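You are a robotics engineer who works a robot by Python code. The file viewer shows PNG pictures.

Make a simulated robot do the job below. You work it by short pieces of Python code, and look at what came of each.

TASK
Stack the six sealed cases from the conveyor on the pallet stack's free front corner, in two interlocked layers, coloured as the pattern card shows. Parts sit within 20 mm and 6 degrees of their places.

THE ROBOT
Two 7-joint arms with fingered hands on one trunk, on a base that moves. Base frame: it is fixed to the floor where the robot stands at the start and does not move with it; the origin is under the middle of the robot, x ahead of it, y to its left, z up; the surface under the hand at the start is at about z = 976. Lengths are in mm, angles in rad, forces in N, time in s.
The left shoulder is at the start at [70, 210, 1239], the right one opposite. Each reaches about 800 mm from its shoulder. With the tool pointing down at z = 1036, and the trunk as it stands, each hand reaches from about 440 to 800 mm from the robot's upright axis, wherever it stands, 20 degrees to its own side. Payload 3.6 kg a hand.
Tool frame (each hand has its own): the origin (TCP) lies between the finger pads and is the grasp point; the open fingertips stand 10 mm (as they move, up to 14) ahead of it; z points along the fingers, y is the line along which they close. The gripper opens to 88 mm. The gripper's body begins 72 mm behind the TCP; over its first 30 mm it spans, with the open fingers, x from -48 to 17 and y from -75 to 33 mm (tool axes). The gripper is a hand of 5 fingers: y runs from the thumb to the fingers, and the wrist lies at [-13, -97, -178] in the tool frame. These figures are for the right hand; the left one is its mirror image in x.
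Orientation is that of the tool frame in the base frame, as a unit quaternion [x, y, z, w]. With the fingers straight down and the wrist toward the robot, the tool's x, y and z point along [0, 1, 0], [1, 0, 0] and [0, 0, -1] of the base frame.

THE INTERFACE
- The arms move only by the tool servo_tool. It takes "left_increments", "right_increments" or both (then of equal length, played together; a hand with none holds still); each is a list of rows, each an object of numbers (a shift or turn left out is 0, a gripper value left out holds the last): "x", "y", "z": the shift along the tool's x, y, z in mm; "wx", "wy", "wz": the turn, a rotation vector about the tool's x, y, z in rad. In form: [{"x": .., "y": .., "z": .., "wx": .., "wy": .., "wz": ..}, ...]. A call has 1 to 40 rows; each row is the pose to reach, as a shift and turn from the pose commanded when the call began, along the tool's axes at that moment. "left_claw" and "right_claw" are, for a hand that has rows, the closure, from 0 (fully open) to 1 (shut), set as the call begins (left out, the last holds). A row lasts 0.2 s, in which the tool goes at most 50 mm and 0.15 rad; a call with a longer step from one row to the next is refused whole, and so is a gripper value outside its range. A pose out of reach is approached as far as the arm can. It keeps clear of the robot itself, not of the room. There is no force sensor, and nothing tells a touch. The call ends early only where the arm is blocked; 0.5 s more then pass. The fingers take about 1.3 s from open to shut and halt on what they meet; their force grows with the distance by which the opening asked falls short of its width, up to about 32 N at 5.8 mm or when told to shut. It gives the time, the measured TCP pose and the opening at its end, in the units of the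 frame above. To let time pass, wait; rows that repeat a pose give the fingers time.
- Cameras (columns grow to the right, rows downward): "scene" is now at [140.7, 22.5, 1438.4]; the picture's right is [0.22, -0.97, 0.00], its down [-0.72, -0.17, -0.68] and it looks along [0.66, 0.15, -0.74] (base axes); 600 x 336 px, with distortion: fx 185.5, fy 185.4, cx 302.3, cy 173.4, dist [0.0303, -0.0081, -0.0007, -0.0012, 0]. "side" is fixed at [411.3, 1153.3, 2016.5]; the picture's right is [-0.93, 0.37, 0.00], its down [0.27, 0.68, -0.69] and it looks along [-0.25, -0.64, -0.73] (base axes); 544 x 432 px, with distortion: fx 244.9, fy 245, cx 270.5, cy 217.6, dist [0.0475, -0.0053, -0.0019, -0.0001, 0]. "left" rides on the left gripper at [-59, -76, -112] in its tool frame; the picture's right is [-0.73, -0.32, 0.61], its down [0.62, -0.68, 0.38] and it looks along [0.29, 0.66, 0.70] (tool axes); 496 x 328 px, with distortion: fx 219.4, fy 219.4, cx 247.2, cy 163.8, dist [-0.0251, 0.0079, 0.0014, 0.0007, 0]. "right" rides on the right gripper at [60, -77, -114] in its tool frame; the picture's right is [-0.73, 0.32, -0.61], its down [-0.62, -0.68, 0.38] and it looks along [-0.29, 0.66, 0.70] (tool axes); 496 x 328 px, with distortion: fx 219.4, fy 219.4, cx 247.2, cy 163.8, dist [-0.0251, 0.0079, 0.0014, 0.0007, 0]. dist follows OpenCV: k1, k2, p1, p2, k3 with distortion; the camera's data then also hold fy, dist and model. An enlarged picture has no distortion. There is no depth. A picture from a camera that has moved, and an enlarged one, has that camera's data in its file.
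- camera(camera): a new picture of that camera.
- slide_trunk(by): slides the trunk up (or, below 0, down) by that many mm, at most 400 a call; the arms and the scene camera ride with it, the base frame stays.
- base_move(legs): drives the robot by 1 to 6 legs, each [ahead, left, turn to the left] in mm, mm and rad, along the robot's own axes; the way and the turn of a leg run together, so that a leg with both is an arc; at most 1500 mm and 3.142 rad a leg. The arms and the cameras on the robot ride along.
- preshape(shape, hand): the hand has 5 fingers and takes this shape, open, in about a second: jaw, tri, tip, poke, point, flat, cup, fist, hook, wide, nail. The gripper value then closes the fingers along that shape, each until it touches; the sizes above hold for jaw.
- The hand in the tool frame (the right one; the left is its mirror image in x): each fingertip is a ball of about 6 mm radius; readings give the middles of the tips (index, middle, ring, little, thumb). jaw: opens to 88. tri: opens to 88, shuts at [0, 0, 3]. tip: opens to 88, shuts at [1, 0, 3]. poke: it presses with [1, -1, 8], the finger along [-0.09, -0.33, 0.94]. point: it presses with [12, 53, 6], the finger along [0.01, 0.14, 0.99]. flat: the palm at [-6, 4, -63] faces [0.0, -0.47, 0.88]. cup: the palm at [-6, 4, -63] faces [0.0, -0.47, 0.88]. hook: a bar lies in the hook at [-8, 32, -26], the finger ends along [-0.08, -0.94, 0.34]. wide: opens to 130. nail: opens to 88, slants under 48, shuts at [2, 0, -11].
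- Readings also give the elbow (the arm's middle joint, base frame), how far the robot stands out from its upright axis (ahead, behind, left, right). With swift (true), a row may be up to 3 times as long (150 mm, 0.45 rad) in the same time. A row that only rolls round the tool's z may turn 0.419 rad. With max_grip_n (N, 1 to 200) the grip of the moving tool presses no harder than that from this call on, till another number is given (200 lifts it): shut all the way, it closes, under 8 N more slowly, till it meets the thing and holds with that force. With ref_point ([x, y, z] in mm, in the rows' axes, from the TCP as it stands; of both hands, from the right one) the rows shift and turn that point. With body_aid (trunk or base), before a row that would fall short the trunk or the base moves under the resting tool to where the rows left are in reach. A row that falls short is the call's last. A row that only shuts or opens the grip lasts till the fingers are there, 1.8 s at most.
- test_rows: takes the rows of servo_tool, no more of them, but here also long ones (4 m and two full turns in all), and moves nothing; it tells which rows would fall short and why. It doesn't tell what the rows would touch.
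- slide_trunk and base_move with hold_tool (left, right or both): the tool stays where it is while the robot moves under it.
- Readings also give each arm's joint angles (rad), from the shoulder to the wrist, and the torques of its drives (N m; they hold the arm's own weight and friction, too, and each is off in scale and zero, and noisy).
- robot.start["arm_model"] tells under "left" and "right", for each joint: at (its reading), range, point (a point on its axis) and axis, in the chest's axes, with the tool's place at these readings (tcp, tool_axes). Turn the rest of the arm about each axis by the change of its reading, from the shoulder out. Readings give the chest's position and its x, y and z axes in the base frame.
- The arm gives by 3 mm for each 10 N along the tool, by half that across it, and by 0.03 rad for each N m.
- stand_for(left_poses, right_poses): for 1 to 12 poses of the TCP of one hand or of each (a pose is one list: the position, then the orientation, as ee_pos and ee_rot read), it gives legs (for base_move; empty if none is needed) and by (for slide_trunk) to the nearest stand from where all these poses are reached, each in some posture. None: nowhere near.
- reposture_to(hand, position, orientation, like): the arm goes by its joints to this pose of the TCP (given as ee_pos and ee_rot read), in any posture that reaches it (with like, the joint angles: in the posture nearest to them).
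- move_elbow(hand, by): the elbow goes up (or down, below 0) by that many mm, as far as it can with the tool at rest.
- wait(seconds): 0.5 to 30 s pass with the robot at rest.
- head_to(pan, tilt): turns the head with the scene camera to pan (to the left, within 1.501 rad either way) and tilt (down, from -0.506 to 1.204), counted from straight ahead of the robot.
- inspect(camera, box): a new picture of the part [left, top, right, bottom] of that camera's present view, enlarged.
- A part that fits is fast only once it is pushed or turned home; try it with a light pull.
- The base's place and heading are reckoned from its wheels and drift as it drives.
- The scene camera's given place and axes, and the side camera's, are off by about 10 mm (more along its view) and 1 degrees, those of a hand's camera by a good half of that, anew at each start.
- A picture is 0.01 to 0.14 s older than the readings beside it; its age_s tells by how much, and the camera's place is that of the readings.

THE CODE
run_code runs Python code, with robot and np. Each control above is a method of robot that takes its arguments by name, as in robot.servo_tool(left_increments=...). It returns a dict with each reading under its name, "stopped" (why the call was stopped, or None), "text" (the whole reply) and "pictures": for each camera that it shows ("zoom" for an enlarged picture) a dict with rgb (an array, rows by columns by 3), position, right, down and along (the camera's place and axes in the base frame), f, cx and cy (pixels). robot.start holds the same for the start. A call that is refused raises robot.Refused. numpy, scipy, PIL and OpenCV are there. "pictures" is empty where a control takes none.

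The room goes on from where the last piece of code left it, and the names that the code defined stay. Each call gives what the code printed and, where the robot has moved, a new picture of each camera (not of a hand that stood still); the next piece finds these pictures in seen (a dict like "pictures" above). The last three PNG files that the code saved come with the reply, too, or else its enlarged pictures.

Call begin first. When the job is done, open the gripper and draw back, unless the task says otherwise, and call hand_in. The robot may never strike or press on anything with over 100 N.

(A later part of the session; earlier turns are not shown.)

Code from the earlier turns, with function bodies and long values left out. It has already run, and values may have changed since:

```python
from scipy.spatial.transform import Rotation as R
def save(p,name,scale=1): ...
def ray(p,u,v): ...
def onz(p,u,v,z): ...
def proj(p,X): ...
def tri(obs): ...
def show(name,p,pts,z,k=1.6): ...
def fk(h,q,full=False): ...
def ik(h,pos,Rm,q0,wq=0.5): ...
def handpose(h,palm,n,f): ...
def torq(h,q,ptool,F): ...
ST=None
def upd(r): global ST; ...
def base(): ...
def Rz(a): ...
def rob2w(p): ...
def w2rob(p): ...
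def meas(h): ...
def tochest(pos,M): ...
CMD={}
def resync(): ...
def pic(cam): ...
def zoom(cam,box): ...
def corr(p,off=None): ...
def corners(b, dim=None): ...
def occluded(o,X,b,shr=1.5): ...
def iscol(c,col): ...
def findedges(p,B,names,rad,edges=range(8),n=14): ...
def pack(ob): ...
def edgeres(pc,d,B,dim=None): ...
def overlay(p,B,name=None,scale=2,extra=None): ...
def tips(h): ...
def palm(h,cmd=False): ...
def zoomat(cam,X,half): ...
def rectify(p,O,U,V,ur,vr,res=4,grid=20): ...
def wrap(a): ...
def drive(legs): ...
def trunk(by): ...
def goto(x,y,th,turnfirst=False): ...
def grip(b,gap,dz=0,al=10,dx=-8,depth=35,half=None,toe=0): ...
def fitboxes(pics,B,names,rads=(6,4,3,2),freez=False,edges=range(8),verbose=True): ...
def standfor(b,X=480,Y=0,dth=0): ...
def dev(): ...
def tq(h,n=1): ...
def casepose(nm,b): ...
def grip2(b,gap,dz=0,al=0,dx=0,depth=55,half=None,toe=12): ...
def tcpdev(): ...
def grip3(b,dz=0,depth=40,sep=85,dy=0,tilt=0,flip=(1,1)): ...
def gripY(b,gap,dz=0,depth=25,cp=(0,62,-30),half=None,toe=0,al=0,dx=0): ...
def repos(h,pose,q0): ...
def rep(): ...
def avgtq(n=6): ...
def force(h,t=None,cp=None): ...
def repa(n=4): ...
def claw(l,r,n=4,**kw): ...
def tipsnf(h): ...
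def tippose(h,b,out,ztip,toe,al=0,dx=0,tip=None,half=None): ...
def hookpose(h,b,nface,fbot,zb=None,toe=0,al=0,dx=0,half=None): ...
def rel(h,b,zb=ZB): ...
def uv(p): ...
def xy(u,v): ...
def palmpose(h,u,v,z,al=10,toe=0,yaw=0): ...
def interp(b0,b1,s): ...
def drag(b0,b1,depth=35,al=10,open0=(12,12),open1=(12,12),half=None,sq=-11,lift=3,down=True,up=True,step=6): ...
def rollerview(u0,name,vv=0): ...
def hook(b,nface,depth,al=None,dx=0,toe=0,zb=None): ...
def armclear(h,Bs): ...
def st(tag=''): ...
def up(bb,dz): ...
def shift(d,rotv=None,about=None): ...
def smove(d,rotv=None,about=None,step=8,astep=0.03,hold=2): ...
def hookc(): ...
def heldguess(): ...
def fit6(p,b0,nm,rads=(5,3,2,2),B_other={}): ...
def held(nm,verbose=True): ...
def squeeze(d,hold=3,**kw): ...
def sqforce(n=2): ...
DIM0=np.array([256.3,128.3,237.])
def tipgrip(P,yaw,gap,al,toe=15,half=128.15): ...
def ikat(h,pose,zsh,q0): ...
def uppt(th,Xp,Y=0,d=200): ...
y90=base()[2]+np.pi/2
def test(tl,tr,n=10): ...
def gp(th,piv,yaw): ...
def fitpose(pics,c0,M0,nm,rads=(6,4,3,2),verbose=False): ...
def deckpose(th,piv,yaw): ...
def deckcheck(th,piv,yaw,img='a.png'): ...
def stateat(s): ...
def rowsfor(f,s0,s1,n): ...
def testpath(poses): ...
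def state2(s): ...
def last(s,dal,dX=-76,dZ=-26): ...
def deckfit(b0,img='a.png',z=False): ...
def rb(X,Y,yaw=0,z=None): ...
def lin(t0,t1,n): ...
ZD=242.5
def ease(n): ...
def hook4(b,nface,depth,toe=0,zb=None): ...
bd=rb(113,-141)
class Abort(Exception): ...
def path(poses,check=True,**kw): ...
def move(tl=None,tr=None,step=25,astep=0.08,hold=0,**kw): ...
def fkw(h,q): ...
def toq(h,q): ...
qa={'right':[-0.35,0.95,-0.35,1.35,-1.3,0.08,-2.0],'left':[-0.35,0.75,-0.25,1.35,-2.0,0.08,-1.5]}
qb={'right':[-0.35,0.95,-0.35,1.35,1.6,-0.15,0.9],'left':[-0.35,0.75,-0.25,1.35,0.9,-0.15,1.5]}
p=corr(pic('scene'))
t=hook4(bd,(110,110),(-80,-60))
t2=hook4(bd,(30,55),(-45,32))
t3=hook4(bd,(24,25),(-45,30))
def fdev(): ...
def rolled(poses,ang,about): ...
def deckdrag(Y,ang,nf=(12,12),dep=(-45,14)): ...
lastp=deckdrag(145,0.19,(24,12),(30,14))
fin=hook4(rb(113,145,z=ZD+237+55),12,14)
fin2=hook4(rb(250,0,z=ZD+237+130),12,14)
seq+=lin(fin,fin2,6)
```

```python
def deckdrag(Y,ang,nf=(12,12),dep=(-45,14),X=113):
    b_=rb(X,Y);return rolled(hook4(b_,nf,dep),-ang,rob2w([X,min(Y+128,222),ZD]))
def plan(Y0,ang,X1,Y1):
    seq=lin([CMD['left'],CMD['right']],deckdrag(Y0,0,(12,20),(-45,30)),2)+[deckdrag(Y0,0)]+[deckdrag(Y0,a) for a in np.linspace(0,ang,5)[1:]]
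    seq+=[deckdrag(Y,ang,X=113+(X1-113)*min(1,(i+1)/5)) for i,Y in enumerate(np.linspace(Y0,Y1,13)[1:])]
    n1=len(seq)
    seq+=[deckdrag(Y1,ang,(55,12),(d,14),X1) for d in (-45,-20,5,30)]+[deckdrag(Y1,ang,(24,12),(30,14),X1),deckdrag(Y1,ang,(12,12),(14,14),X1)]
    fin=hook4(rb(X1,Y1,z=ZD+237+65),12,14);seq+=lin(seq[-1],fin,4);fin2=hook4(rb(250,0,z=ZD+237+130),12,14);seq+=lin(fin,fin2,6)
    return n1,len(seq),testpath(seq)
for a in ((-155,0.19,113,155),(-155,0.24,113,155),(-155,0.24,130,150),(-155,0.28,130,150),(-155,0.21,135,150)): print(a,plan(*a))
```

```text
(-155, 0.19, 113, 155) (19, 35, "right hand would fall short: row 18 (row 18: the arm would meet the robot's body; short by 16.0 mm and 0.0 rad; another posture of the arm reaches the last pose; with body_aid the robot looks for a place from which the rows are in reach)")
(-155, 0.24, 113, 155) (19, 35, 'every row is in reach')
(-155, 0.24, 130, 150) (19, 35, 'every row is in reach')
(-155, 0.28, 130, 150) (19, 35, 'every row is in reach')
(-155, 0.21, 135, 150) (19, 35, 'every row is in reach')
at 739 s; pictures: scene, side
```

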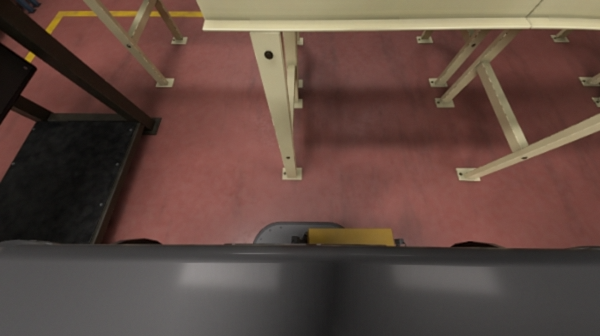

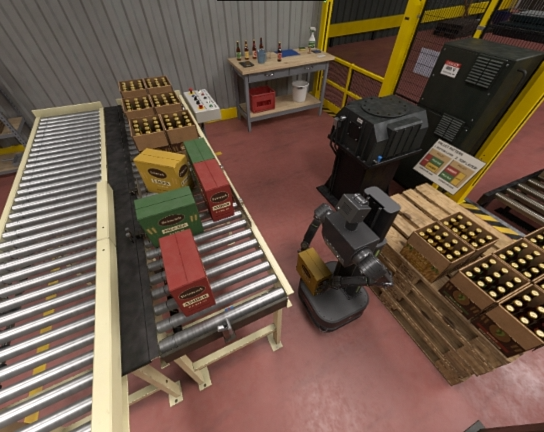

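```python
print(plan(-155,0.24,105,155))
bd=rb(113,-155)
move(*deckdrag(-155,0,(13,21),(-45,30)),step=3,hold=3);print(fdev(),rel('right',bd,ZD),rel('left',bd,ZD))
move(*deckdrag(-155,0,(12,12),(-45,26)),step=3,hold=3);print(fdev(),rel('right',bd,ZD),rel('left',bd,ZD))
move(*deckdrag(-155,0,(12,12),(-45,12)),step=3,hold=3);print(fdev(),rel('right',bd,ZD),tipsnf('right'))
def tiltpose(Y,ang,X=113):
    about=rob2w([X,min(Y+128,222),ZD]);Rm=R.from_rotvec(Rz(base()[2])@[-ang,0,0]).as_matrix()
    return about+Rm@(rob2w([X,Y,ZD+118.5])-about),Rm@Rz(y90)
def tiltcheck(Y,ang,X=113,img='a.png'):
    c0,M0=tiltpose(Y,ang,X);z=zoomat('side',c0,45);z['rs']=2.5
    c,M,q=fitpose([z],c0+Rz(base()[2])@[0,8,0],M0,'L',verbose=img);w=np.degrees(R.from_matrix(Rz(-base()[2])@M@M0.T@Rz(base()[2])).as_rotvec())
    d=Rz(-base()[2])@(c-c0);print('  off',d.round(0),'rot',w.round(1),q,fdev(),[t[2] for t in tipsnf('right')]);return d,w
path([deckdrag(-155,0.1*s,dep=(-45,12)) for s in ease(7)]);tiltcheck(-155,0.1)
```

```text
(19, 35, "right hand would fall short: row 17 (row 17: the arm would meet the robot's body; short by 24.0 mm and 0.0 rad; another posture of the arm reaches the last pose; with body_aid the robot looks for a place from which the rows are in reach)")
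[[-8.0, -30.0, -2.0], [4.0, 1.0, -3.0]] [[30, -7, 15], [13, -8, 28], [-10, -7, 27], [-34, -2, 12], [52, 6, -25]] [[38, 17, -50], [19, 16, -34], [-5, 15, -36], [-31, 16, -51], [55, 10, -98]]
[[-8.0, -32.0, -1.0], [4.0, 12.0, -3.0]] [[30, -12, 11], [12, -13, 25], [-11, -12, 23], [-34, -7, 8], [49, 4, -28]] [[38, 17, -49], [18, 16, -34], [-6, 15, -36], [-31, 16, -51], [56, 11, -100]]
[[-9.0, -28.0, -1.0], [2.0, 11.0, 4.0]] [[30, -8, 3], [13, -14, 13], [-10, -14, 12], [-34, -6, -1], [51, 3, -39]] [[18, 78, 24], [-2, 83, 30], [-24, 75, 29], [-43, 57, 21], [50, 43, 14]]
  off [-5. 10. -3.] rot [ 0.8 -0.1 -2.2] (74, 0.2052858223452808) [[-8.0, -24.0, 0.0], [7.0, 22.0, 6.0]] [26, 30, 29, 24, 17]
at 749 s; pictures: scene, right, left, side, a.png
```

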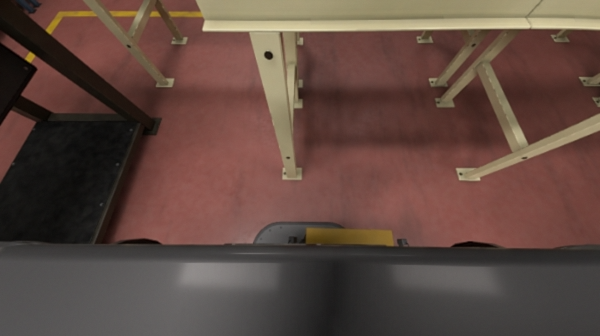

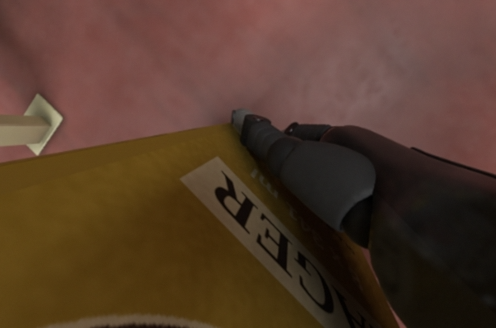

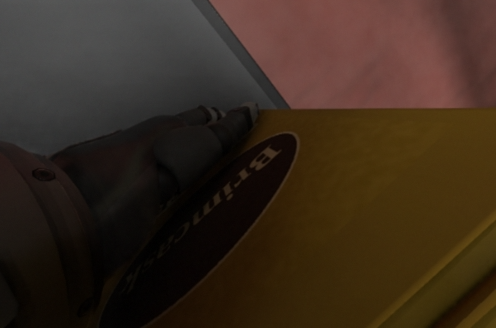

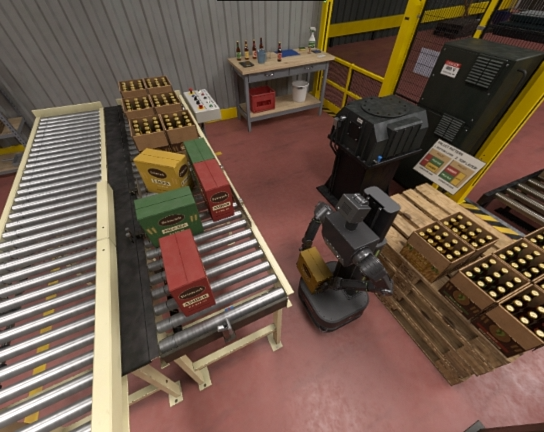

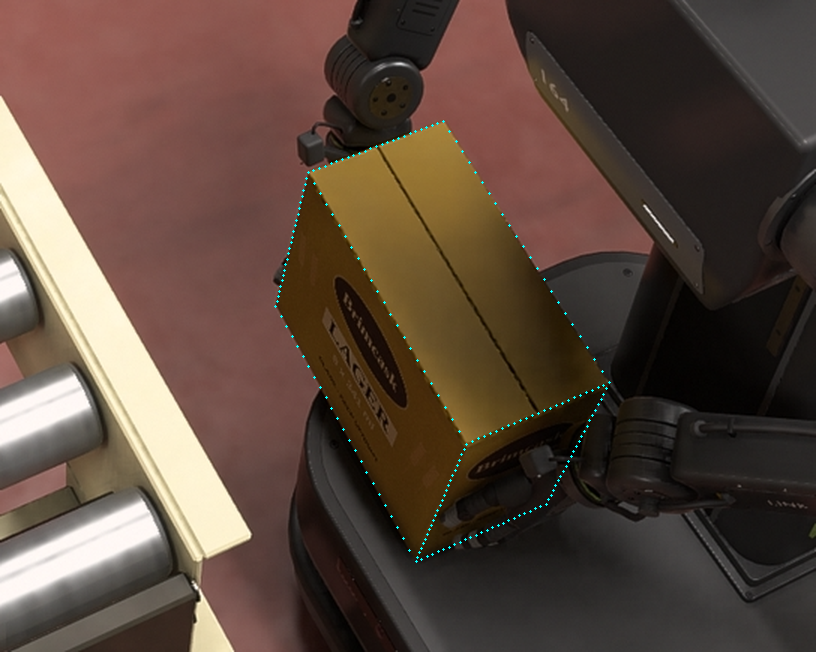

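```python
dp=(-45,12)
path([deckdrag(-155,0.1+0.14*s,dep=dp) for s in ease(9)]);d,w=tiltcheck(-155,0.24)
Ys=[-155,-80,0,80,155]
for Y0,Y1 in zip(Ys[:-1],Ys[1:]):
    if np.abs(w).max()>5 or abs(d[0])>15: raise Abort('pose off')
    path([deckdrag(Y0+(Y1-Y0)*s,0.24,dep=dp,X=114) for s in ease(14)]);d,w=tiltcheck(Y1,0.24,114)
print(ST['left_joint angles'],ST['right_joint angles'])
```

```text
off [-6.  3. -5.] rot [-3.   0.2 -1. ] (88, 0.4375506973735905) [[-6.0, -28.0, 5.0], [5.0, 21.0, 10.0]] [27, 30, 29, 25, 16]
  off [-4.  5. -3.] rot [-1.8  0.1 -1.2] (98, 0.2823366866671429) [[-1.0, -22.0, 3.0], [6.0, 22.0, 11.0]] [27, 30, 29, 25, 16]
  off [-2.  8. -2.] rot [-1.4  0.1 -1.2] (102, 0.25013284782310696) [[-5.0, -27.0, 7.0], [6.0, 23.0, 8.0]] [28, 30, 29, 25, 16]
  off [-1. 12. -1.] rot [ 0.9 -0.1 -1.7] (105, 0.18953824671712782) [[-5.0, -27.0, 5.0], [4.0, 21.0, 12.0]] [28, 30, 29, 24, 16]
  off [6. 9. 2.] rot [ 1.5  4.3 -1.4] (86, 0.11237563878534074) [[-4.0, -19.0, 7.0], [0.0, 27.0, 13.0]] [28, 30, 29, 23, 14]
[-0.148, 1.058, -1.37, 1.354, 0.414, 0.44, 2.599] [-0.473, 0.106, -0.941, 1.496, -0.499, -0.862, 2.627]
at 767 s; pictures: scene, right, left, side, a.png
```

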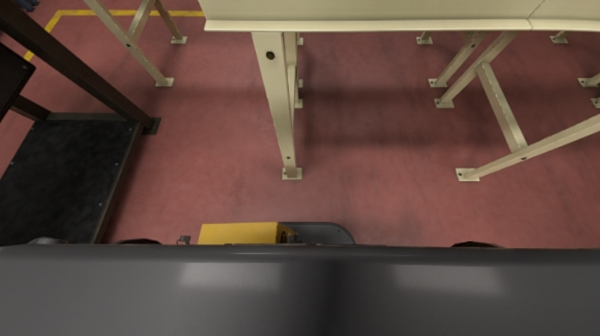

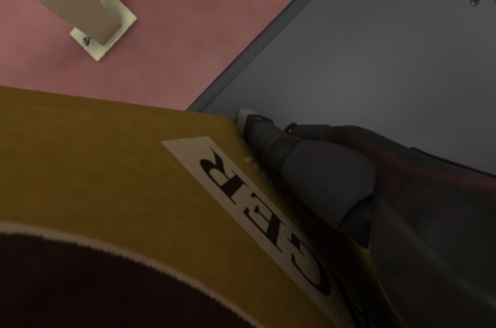

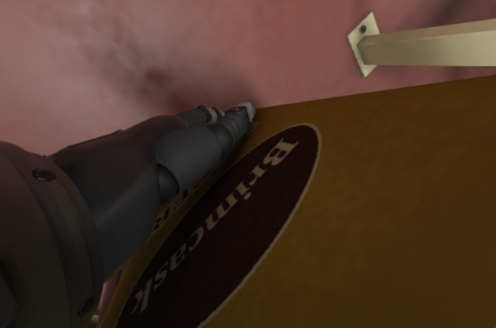

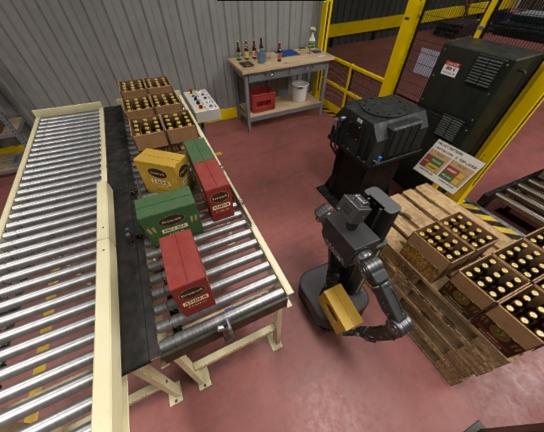

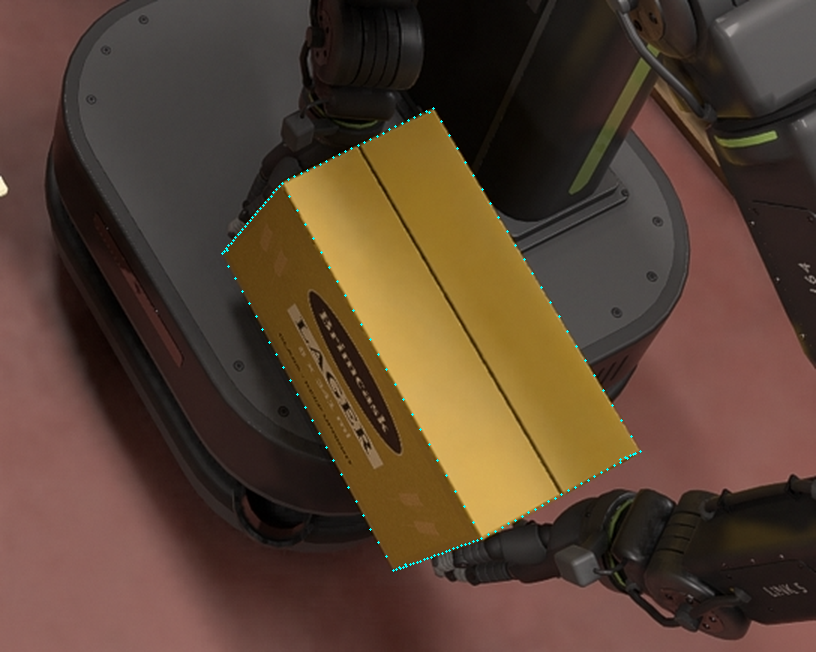

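```python
HKP=rob2w([114,27,ZD]);YW=0.2
def yawed(poses,a): Rm=Rz(a);return [(HKP+Rm@(p-HKP),Rm@M) for p,M in poses]
def tiltcheck2(ang,yw,img='a.png'):
    c0,M0=tiltpose(155,ang,114);c0,M0=yawed([(c0,M0)],yw)[0];z=zoomat('side',c0,45);z['rs']=2.5
    c,M,q=fitpose([z],c0+Rz(base()[2])@[0,8,0],M0,'L',verbose=img);w=np.degrees(R.from_matrix(Rz(-base()[2])@M@M0.T@Rz(base()[2])).as_rotvec())
    d=Rz(-base()[2])@(c-c0);print('  off',d.round(0),'rot',w.round(1),q,fdev(),[t[2] for t in tipsnf('right')]);return c,M
dk=lambda nf=(12,12),dep=dp,ang=0.24,yw=YW: yawed(deckdrag(155,ang,nf,dep,114),yw)
seq=[dk(yw=YW*s) for s in (0.25,0.5,0.75,1)]+[dk((55,12),(d,12)) for d in (-45,-20,5,32)]+[dk((24,12),(32,12)),dk((12,12),(12,12))]
fin=yawed(hook4(rb(114,155,z=ZD+237+65),12,12),YW);seq+=lin(seq[-1],fin,5);fin2=hook4(rb(270,0,z=ZD+237+130),12,12);seq+=lin(fin,fin2,10)
fin3=hook4(rb(480,0,z=ZD+237+270),12,12);seq+=lin(fin2,fin3,8)
print(len(seq),testpath(seq))
```

```text
33 left hand would fall short: row 10, 11, 12, 13, 14 (row 10: the arm would meet the robot's body; short by 16.0 mm and 0.0 rad; another posture of the arm reaches the last pose; with body_aid the robot looks for a place from which the rows are in reach)
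at 767 s; pictures: scene, side
```

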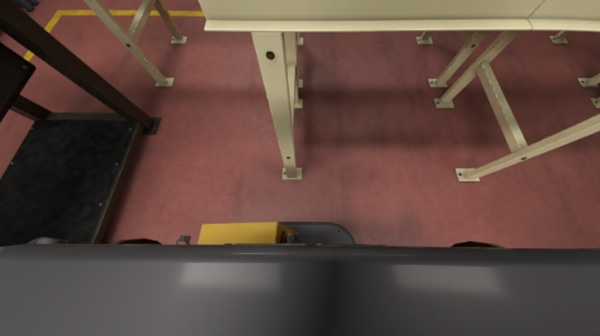

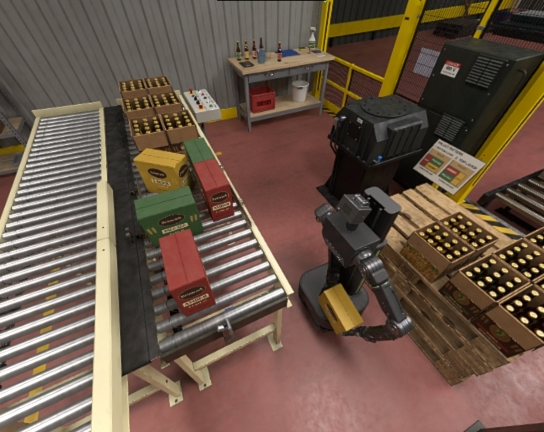

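```python
for YW,ang in ((0.2,0.24),(0.15,0.22),(0.15,0.2),(0.15,0.18)):
    dk=lambda nf=(12,12),dep=dp,ang=ang,yw=YW: yawed(deckdrag(155,ang,nf,dep,114),yw)
    seq=[dk(yw=YW*s,ang=0.24+(ang-0.24)*s) for s in (0.25,0.5,0.75,1)]+[dk((55,12),(d,12)) for d in (-45,-20,5,32)]+[dk((25,12),(32,12)),dk((27,-3),(26,12)),dk((27,-3),(12,12))]
    fin=yawed(hook4(rb(114,178,z=ZD+237+65),12,12),YW);seq+=lin(seq[-1],fin,5);fin2=hook4(rb(270,0,z=ZD+237+130),12,12);seq+=lin(fin,fin2,10)
    fin3=hook4(rb(480,0,z=ZD+237+270),12,12);seq+=lin(fin2,fin3,8)
    print(YW,ang,len(seq),testpath(seq))
```

```text
0.2 0.24 34 every row is in reach
0.15 0.22 34 every row is in reach
0.15 0.2 34 every row is in reach
0.15 0.18 34 every row is in reach
at 767 s; pictures: scene, side
```

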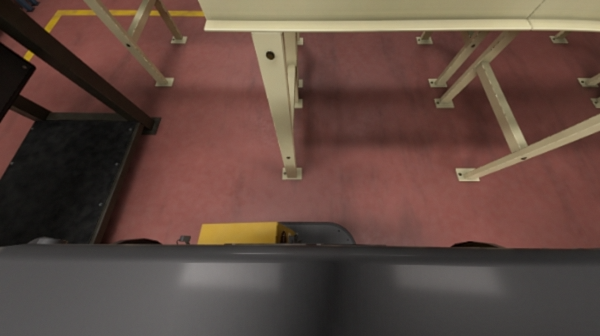

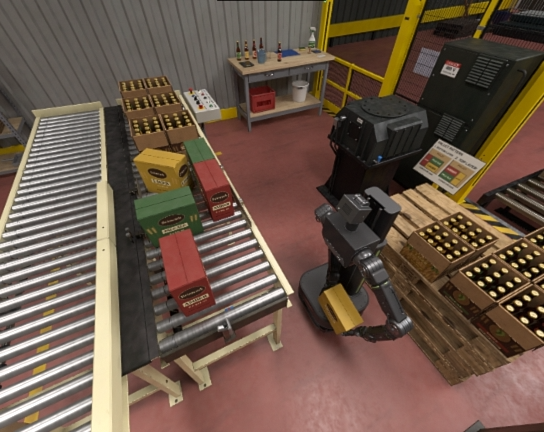

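```python
YW=0.22;AG=0.18
dk=lambda nf=(12,12),dep=dp,ang=AG,yw=YW: yawed(deckdrag(155,ang,nf,dep,114),yw)
path([dk(yw=YW*s,ang=0.24+(AG-0.24)*s) for s in ease(14)]);c1,M1=tiltcheck2(AG,YW)
for nf in ((16,15),(20,17),(24,17),(28,17)):
    move(*dk(nf),step=2,hold=3);c2,M2=tiltcheck2(AG,YW)
    if np.linalg.norm(R.from_matrix(M2@M1.T).as_rotvec())>0.06 or np.linalg.norm(c2-c1)>12: raise Abort('case moves')
print(w2rob(c2))
```

```text
off [ 2. 17.  3.] rot [  4.  -13.2  -7.3] (75, 0.22790999071560525) [[-11.0, -31.0, 8.0], [-1.0, 23.0, 17.0]] [28, 30, 29, 23, 13]
  off [ 5. 20. 10.] rot [  3.2 -12.6  -7.6] (75, 0.14295410579741968) [[-7.0, -19.0, 4.0], [1.0, 16.0, 14.0]] [28, 30, 29, 23, 13]
  off [ 6. 22. 10.] rot [  3.2 -11.8  -8. ] (76, 0.1757759211990949) [[-6.0, -12.0, 9.0], [3.0, 13.0, 12.0]] [28, 30, 29, 23, 14]
  off [ 9. 23. 13.] rot [  2.3 -11.   -7.6] (62, 0.1332794430478908) [[-1.0, -5.0, 1.0], [3.0, 11.0, 11.0]] [28, 30, 29, 23, 14]
Traceback (most recent call last):
  File "code76", line 6, in <module>
    if np.linalg.norm(R.from_matrix(M2@M1.T).as_rotvec())>0.06 or np.linalg.norm(c2-c1)>12: raise Abort('case moves')
                                                                                            ^^^^^^^^^^^^^^^^^^^^^^^^^
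Abort: case moves
at 776 s; pictures: scene, right, left, side, a.png
```

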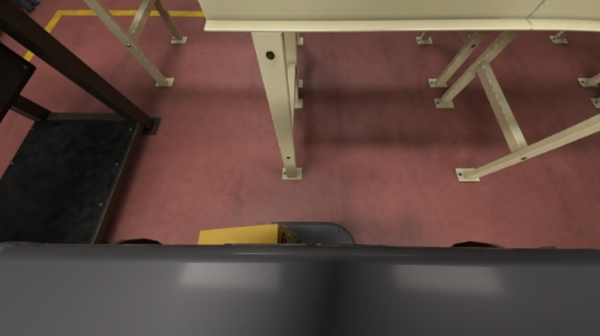

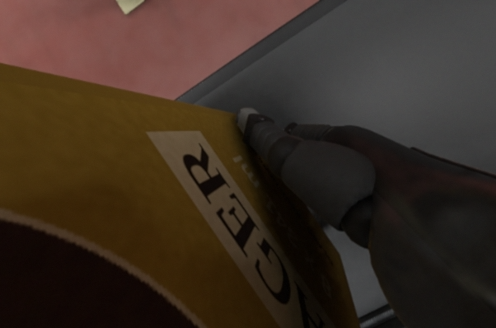

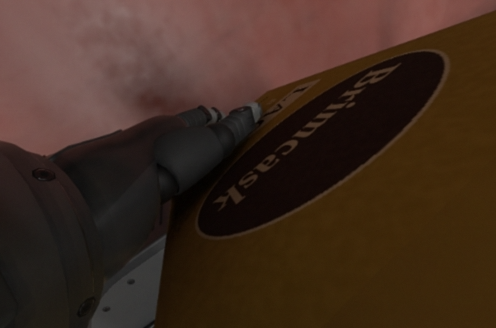

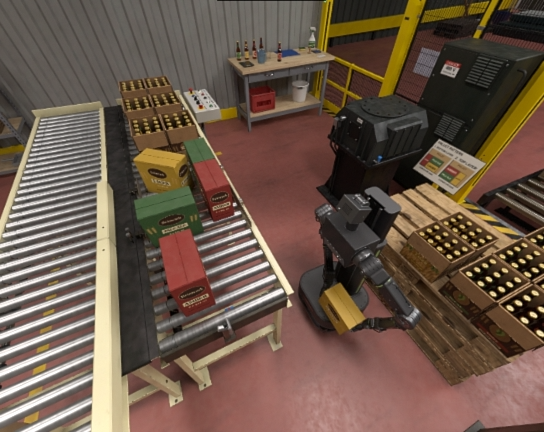

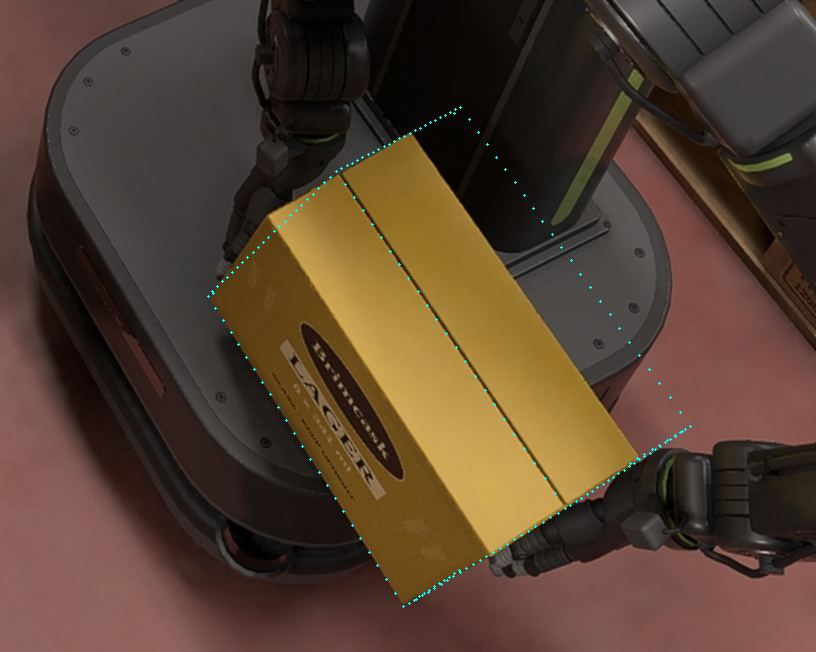

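```python
c0,M0=tiltpose(155,AG,114)
def multifit(pics,c0,M0,nm,img='a.png',offs=((0,0,0),(0,0,0.1),(0.08,0,0),(0.08,0,0.1),(-0.08,0,0.1))):
    best=None
    for o in offs:
        c,M,q=fitpose(pics,c0,M0@R.from_rotvec(o).as_matrix(),nm,rads=(8,6,4,3,2));sc=q[0]/(0.5+q[1])
        if best is None or sc>best[0]: best=(sc,c,M,q)
    c,M,q=fitpose(pics,best[1],best[2],nm,rads=(2,),verbose=img);return c,M,q
z=zoomat('side',c0,45);z['rs']=2.5
c,M,q=multifit([z],c0+Rz(base()[2])@[0,8,0],M0,'L')
def descr(c,M):
    Mr=Rz(-base()[2])@M;print('centre',w2rob(c).round(0),'long',Mr[:,0].round(3),'up',Mr[:,2].round(3))
    for h in ('left','right'): print(h,'(along, back, above bottom)',(((tips(h)-c)@M)+[0,0,118.5]).round(0).astype(int).tolist())
print(q);descr(c,M)
zc=zoom('scene',[170,200,330,260]);save(zc,'b.png',1.5)
```

```text
(105, 0.20468750467910943)
centre [110. 198. 374.] long [-0.04  0.99 -0.15] up [0.06 0.15 0.99]
left (along, back, above bottom) [[127, 10, 38], [123, 27, 21], [118, 52, 19], [115, 79, 33], [123, -3, 89]]
right (along, back, above bottom) [[-138, -32, -4], [-139, -16, -19], [-144, 7, -19], [-153, 30, -8], [-147, -52, 37]]
at 776 s; pictures: a.png, b.png
```

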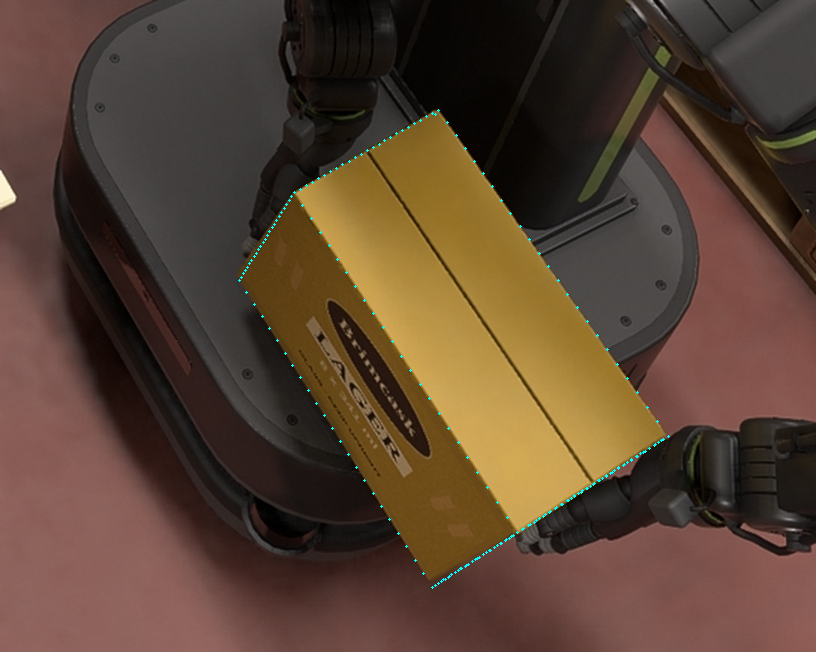

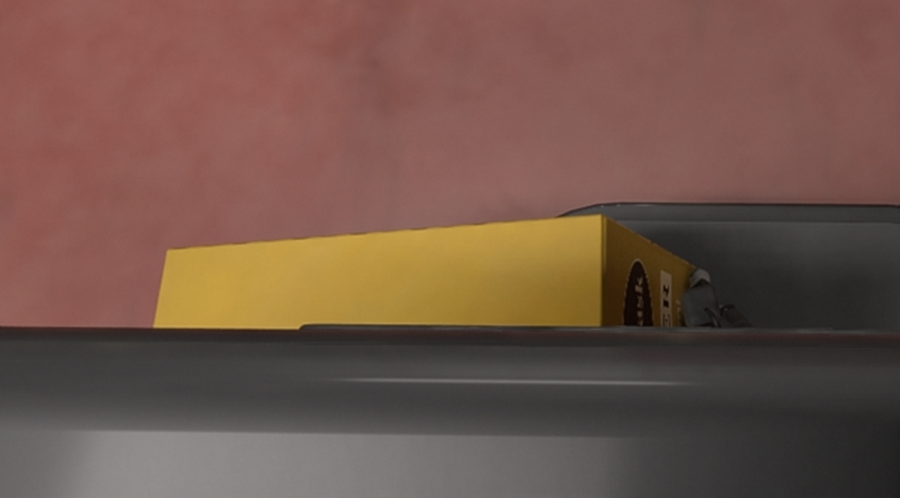

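```python
def hookM(c,M,nface,depth,toe=0):
    ps_=hook4(np.array([0,0,0,DIM0[2]/2]),nface,depth,toe=toe);return [(c+M@p,M@Mh) for p,Mh in ps_]
def caseM(yaw,tilt): return Rz(base()[2]+yaw)@R.from_rotvec([-tilt,0,0]).as_matrix()@Rz(np.pi/2)
cb=c-M[:,0]*12-M[:,2]*118.5
Mc=caseM(0.04,0.155);cc=cb+Mc[:,2]*118.5
tg_=hookM(cc,Mc,(15,14),(-38,14))
print([(Rz(-base()[2])@(tg_[i][0]-CMD[h][0])).round(0) for i,h in enumerate(('left','right'))])
move(None,tg_[1],step=2,astep=0.02,hold=2)
mid=hookM(cc,Mc,(27,14),(-38,14))
move(mid[0],None,step=4,astep=0.02,hold=1);move(tg_[0],None,step=3,hold=3)
def look(c0,M0):
    z=zoomat('side',c0,45);z['rs']=2.5;c,M,q=multifit([z],c0+M0[:,0]*12,M0,'L',offs=((0,0,0),(0.06,0,0),(-0.06,0,0),(0,0,0.08),(0,0,-0.08)));c=c-M[:,0]*12;print(q,fdev());descr(c,M);return c,M
c,M=look(cc,Mc);print(ST['left_joint angles'],ST['right_joint angles'])
```

```text
[array([38.,  4.,  2.]), array([ 3., 13.,  1.])]
(105, 0.15424316260031007) [[-2.0, -17.0, 3.0], [7.0, 16.0, 13.0]]
centre [106. 186. 371.] long [-0.02  0.99 -0.15] up [0.06 0.16 0.99]
left (along, back, above bottom) [[143, -35, 50], [142, -18, 33], [141, 8, 33], [142, 35, 46], [138, -50, 99]]
right (along, back, above bottom) [[-121, -33, 1], [-118, -17, -13], [-119, 6, -12], [-124, 29, 1], [-131, -55, 43]]
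[-0.332, 1.082, -1.19, 1.45, 0.565, 0.333, 2.396] [-0.459, 0.136, -0.951, 1.459, -0.424, -0.733, 2.601]
at 785 s; pictures: scene, right, left, side, a.png
```

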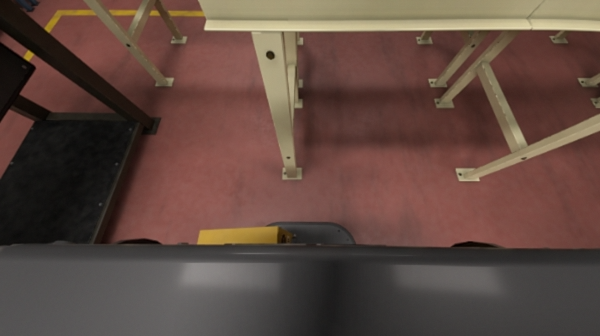

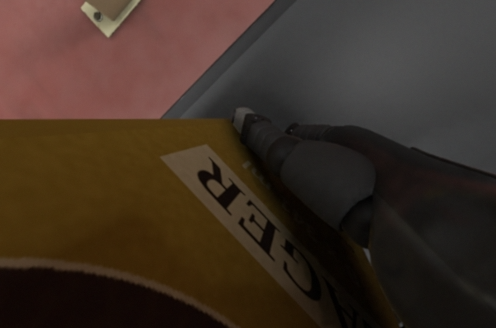

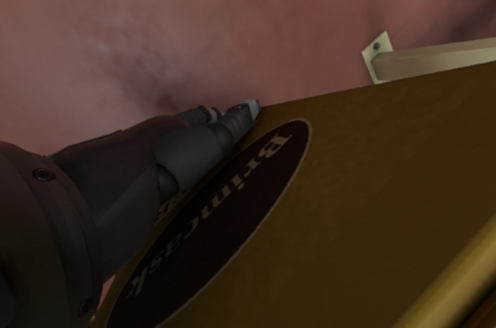

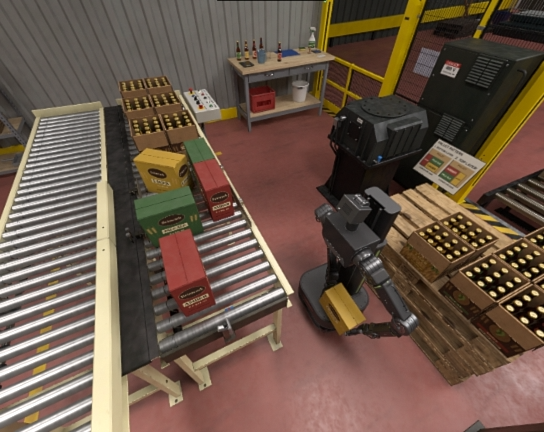

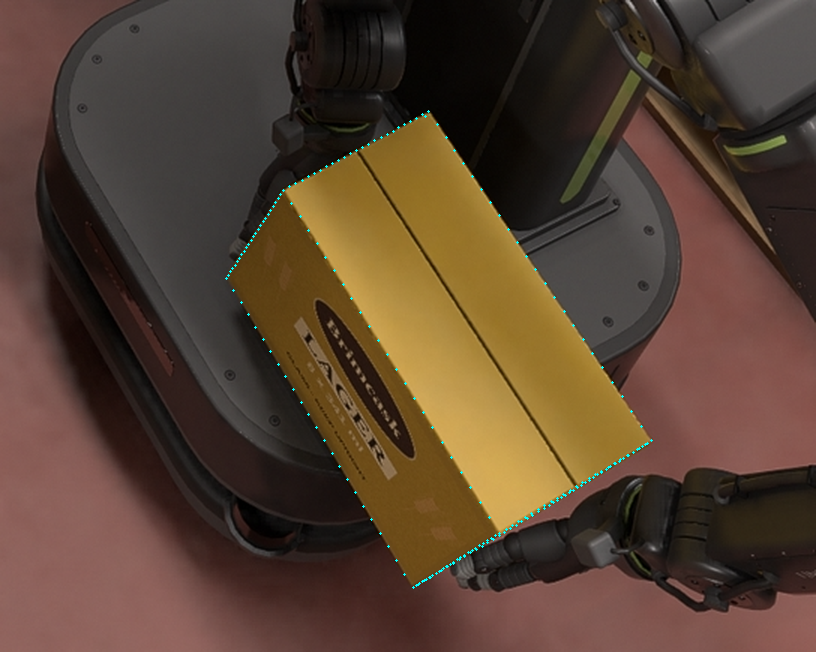

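```python
cc2=cc+Rz(base()[2])@[-3,0,0]
hm=lambda nf,dep:hookM(cc2,Mc,nf,dep)
seq=[hm((23,18),(d,14)) for d in (-38,-15,10,32)]+[hm((15,9),(30,14)),hm((15,9),(13,13))]
finb=rb(108,182,0.03,ZD+237+65);fin=hook4(finb,12,13);seq+=lin(seq[-1],fin,5);fin2=hook4(rb(270,0,z=ZD+237+130),12,13);seq+=lin(fin,fin2,10)
fin3=hook4(rb(480,0,z=ZD+237+270),12,13);seq+=lin(fin2,fin3,8)
tx=testpath(seq);print(tx)
if not tx.startswith('every'): raise Abort(tx)
move(*hm((23,18),(-38,14)),step=2,hold=2)
move(*hm((23,18),(32,14)),step=6,hold=2);c,M=look(cc2,Mc)
if np.linalg.norm(c-cc2)>20: raise Abort('case moves')
claw(0.82,None,8);print(tipsnf('left'))
move(*hm((15,9),(30,14)),step=2,hold=2);c,M=look(cc2,Mc)
```

```text
every row is in reach
(105, 0.17233488857812987) [[-4.0, -5.0, 2.0], [1.0, 12.0, 8.0]]
centre [107. 189. 373.] long [-0.01  0.99 -0.16] up [0.07 0.16 0.98]
left (along, back, above bottom) [[143, -37, -22], [142, -20, -39], [142, 6, -39], [143, 33, -26], [136, -51, 28]]
right (along, back, above bottom) [[-124, -34, 1], [-123, -18, -14], [-124, 5, -14], [-130, 29, -2], [-136, -55, 42]]
[[19, 75, 29], [-2, 83, 30], [-23, 76, 29], [-41, 56, 24], [51, 42, 15]]
(105, 0.19333311977135598) [[-6.0, -15.0, 8.0], [6.0, 25.0, 9.0]]
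centre [106. 186. 372.] long [-0.02  0.99 -0.16] up [0.06 0.16 0.99]
left (along, back, above bottom) [[121, -33, -11], [119, -17, -27], [119, 6, -26], [123, 30, -13], [137, -51, 28]]
right (along, back, above bottom) [[-121, -31, 0], [-117, -15, -13], [-118, 8, -13], [-123, 32, 1], [-132, -52, 42]]
at 795 s; pictures: scene, left, side, a.png
```

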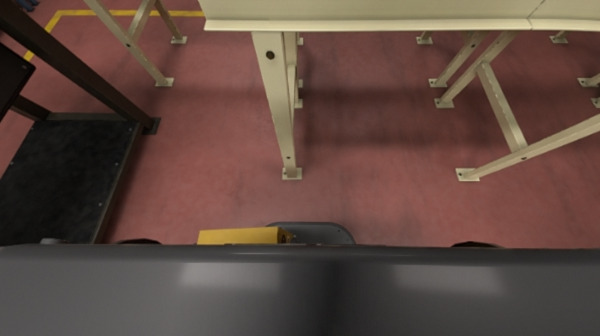

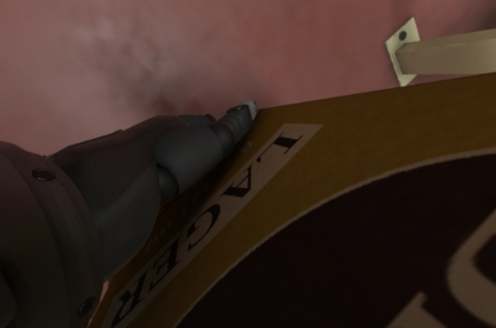

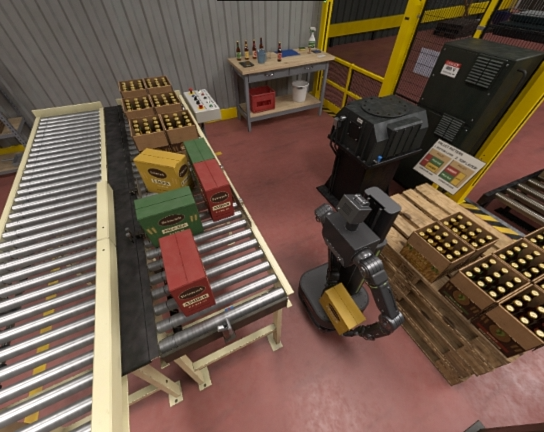

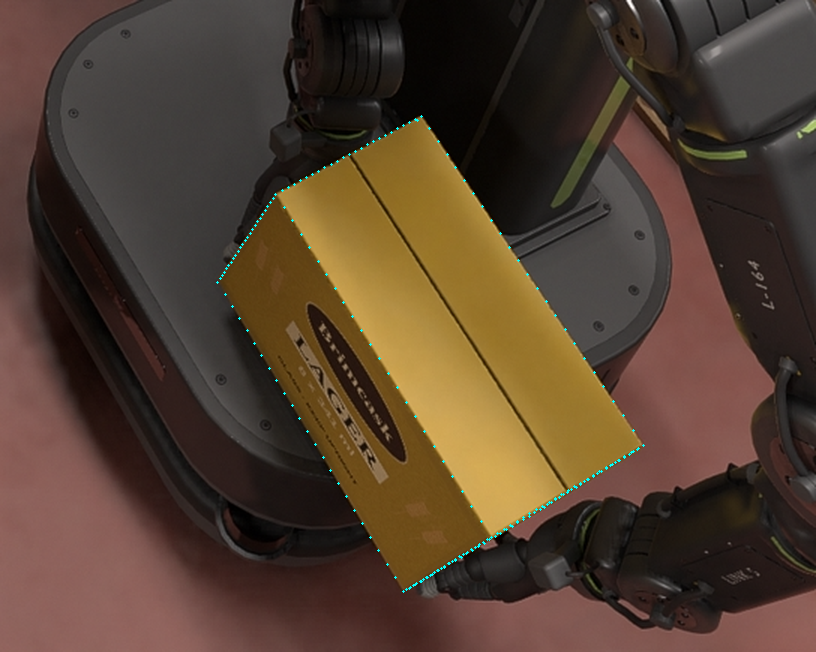

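```python
def centreM(b_): return np.r_[b_[:2],b_[3]-118.5],Rz(b_[2])
def okpose(c,M,c0,M0,dmax=20,amax=0.1):
    a=np.linalg.norm(R.from_matrix(M@M0.T).as_rotvec())
    if np.linalg.norm(c-c0)>dmax or a>amax: raise Abort('case off by %.0f mm %.2f rad'%(np.linalg.norm(c-c0),a))
move(*hm((13,10),(13,13)),step=3,hold=2);c,M=look(cc2,Mc);okpose(c,M,cc2,Mc)
def smooth(t1,n):
    t0=[CMD['left'],CMD['right']];out=[]
    for s in ease(n): out.append([(a[0]+(b_[0]-a[0])*s,a[1]@R.from_rotvec(R.from_matrix(a[1].T@b_[1]).as_rotvec()*s).as_matrix()) for a,b_ in zip(t0,t1)])
    return out
finb=rb(106,174,0.03,ZD+237+52)
path(smooth(hook4(finb,10,13),12));c,M=look(*centreM(finb));okpose(c,M,*centreM(finb));print(tipsnf('left'),tipsnf('right'))
```

```text
(104, 0.21631238740277497) [[-5.0, -28.0, 17.0], [5.0, 25.0, 15.0]]
centre [ 97. 183. 375.] long [-0.02  0.99 -0.16] up [-0.03  0.16  0.99]
left (along, back, above bottom) [[131, -32, -4], [125, -13, -16], [126, 9, -14], [132, 33, -1], [142, -51, 38]]
right (along, back, above bottom) [[-115, -31, -5], [-113, -13, -19], [-114, 10, -16], [-120, 34, -3], [-128, -53, 35]]
(89, 0.18833467602743958) [[-0.0, -31.0, 16.0], [5.0, 31.0, 19.0]]
centre [103. 170. 412.] long [-0.01  1.    0.  ] up [-0.03 -0.    1.  ]
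left (along, back, above bottom) [[126, -29, -5], [123, -11, -18], [124, 11, -16], [128, 35, -2], [140, -50, 34]]
right (along, back, above bottom) [[-118, -30, -5], [-117, -12, -19], [-118, 11, -17], [-124, 32, -3], [-132, -54, 33]]
[[19, 75, 28], [-2, 83, 30], [-23, 76, 29], [-42, 56, 24], [49, 43, 14]] [[19, 74, 29], [-2, 83, 30], [-24, 75, 29], [-41, 57, 23], [51, 43, 14]]
at 800 s; pictures: scene, right, left, side, a.png
```

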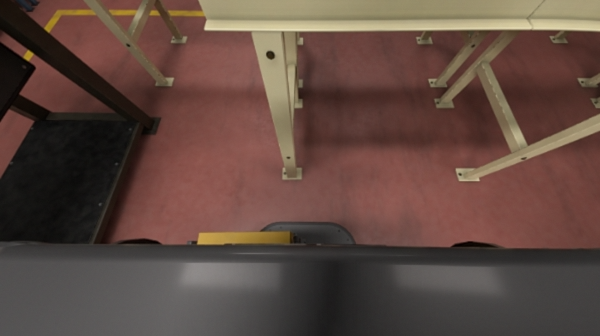

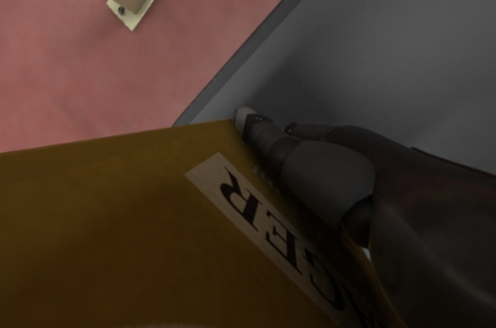

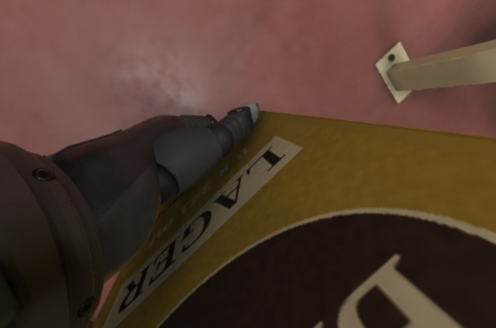

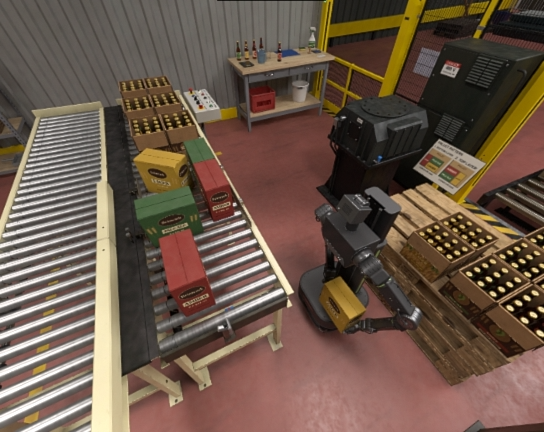

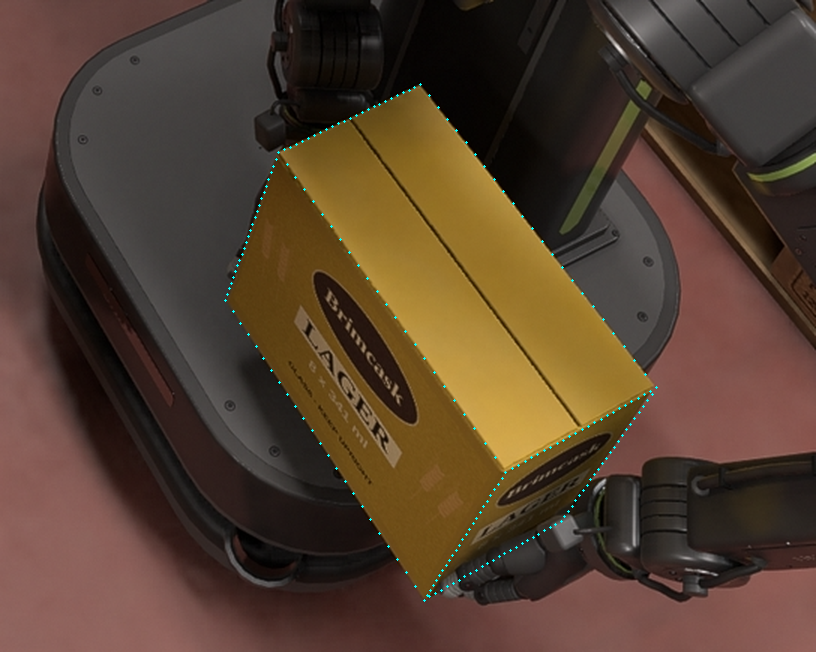

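```python
hb=rb(115,0,0,ZD+237+62)
path(smooth(hook4(hb,10,13),22));claw(0.86,0.86,6)
c,M=look(*centreM(hb));okpose(c,M,*centreM(hb));print(tipsnf('left'),tipsnf('right'))
def handrel(c,M):
    """case pose in the frame of the two hands"""
    Ml=meas('left')[1];Mr=meas('right')[1];l0,r0=hook4(np.array([0,0,0,118.5]),20,20)
    Rm=R.from_matrix([Ml@l0[1].T,Mr@r0[1].T]).mean().as_matrix();cen=(meas('left')[0]+meas('right')[0])/2-Rm@((l0[0]+r0[0])/2)
    return (Rm.T@(c-cen)),np.degrees(R.from_matrix(Rm.T@M).as_rotvec()),cen,Rm
ref=handrel(c,M);print(ref[:2])
def tilted(b_,a,nf=10):
    c0,M0=centreM(b_);cb=c0-[0,0,118.5];M1=M0@R.from_rotvec([a,0,0]).as_matrix();c1=cb+M1[:,2]*118.5+[0,0,abs(a)*40];return hookM(c1,M1,nf,13),c1,M1
a0=0
for a in (-0.12,-0.22,-0.3,0,0.12,0.2,0):
    n=int(abs(a-a0)/0.018)+2;path([tilted(hb,a0+(a-a0)*s)[0] for s in ease(n)]);a0=a
    _,c1,M1=tilted(hb,a);z=zoomat('side',c1,45);z['rs']=2.5;c,M,q=multifit([z],c1+M1[:,0]*10,M1,'L',offs=((0,0,0),(0.08,0,0),(-0.08,0,0)));c=c-M[:,0]*12
    hr=handrel(c,M);print(a,hr[0].round(0),hr[1].round(1),q,fdev())
    if abs(hr[1][0]-ref[1][0])>4: raise Abort('slips')
```

```text
(83, 0.22232478028903307) [[-4.0, -27.0, 13.0], [1.0, 25.0, 11.0]]
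centre [106.  -4. 423.] long [ 0.01  1.   -0.01] up [-0.06  0.01  1.  ]
left (along, back, above bottom) [[127, -35, -6], [121, -17, -16], [123, 6, -14], [134, 30, -4], [141, -57, 31]]
right (along, back, above bottom) [[-116, -34, -7], [-111, -16, -18], [-111, 5, -13], [-123, 29, -3], [-129, -57, 31]]
[[19, 76, 26], [-1, 82, 32], [-23, 75, 30], [-43, 59, 19], [50, 45, 13]] [[18, 76, 26], [-2, 83, 32], [-22, 73, 31], [-43, 58, 19], [48, 44, 13]]
(array([-5.11,  9.17, -2.55]), array([-3.06,  0.16, -0.55]))
-0.12 [-5. 12. -2.] [-4.5  0.2 -0.6] (84, 0.24439741600045134) [[-2.0, -34.0, 13.0], [6.0, 33.0, 16.0]]
-0.22 [ -3. -13.  22.] [10.7  8.   4.6] (63, 0.4392278039281991) [[-3.0, -33.0, 9.0], [8.0, 30.0, 14.0]]
Traceback (most recent call last):
  File "code81", line 17, in <module>
    if abs(hr[1][0]-ref[1][0])>4: raise Abort('slips')
                                  ^^^^^^^^^^^^^^^^^^^^
Abort: slips
at 813 s; pictures: scene, right, left, side, a.png
```

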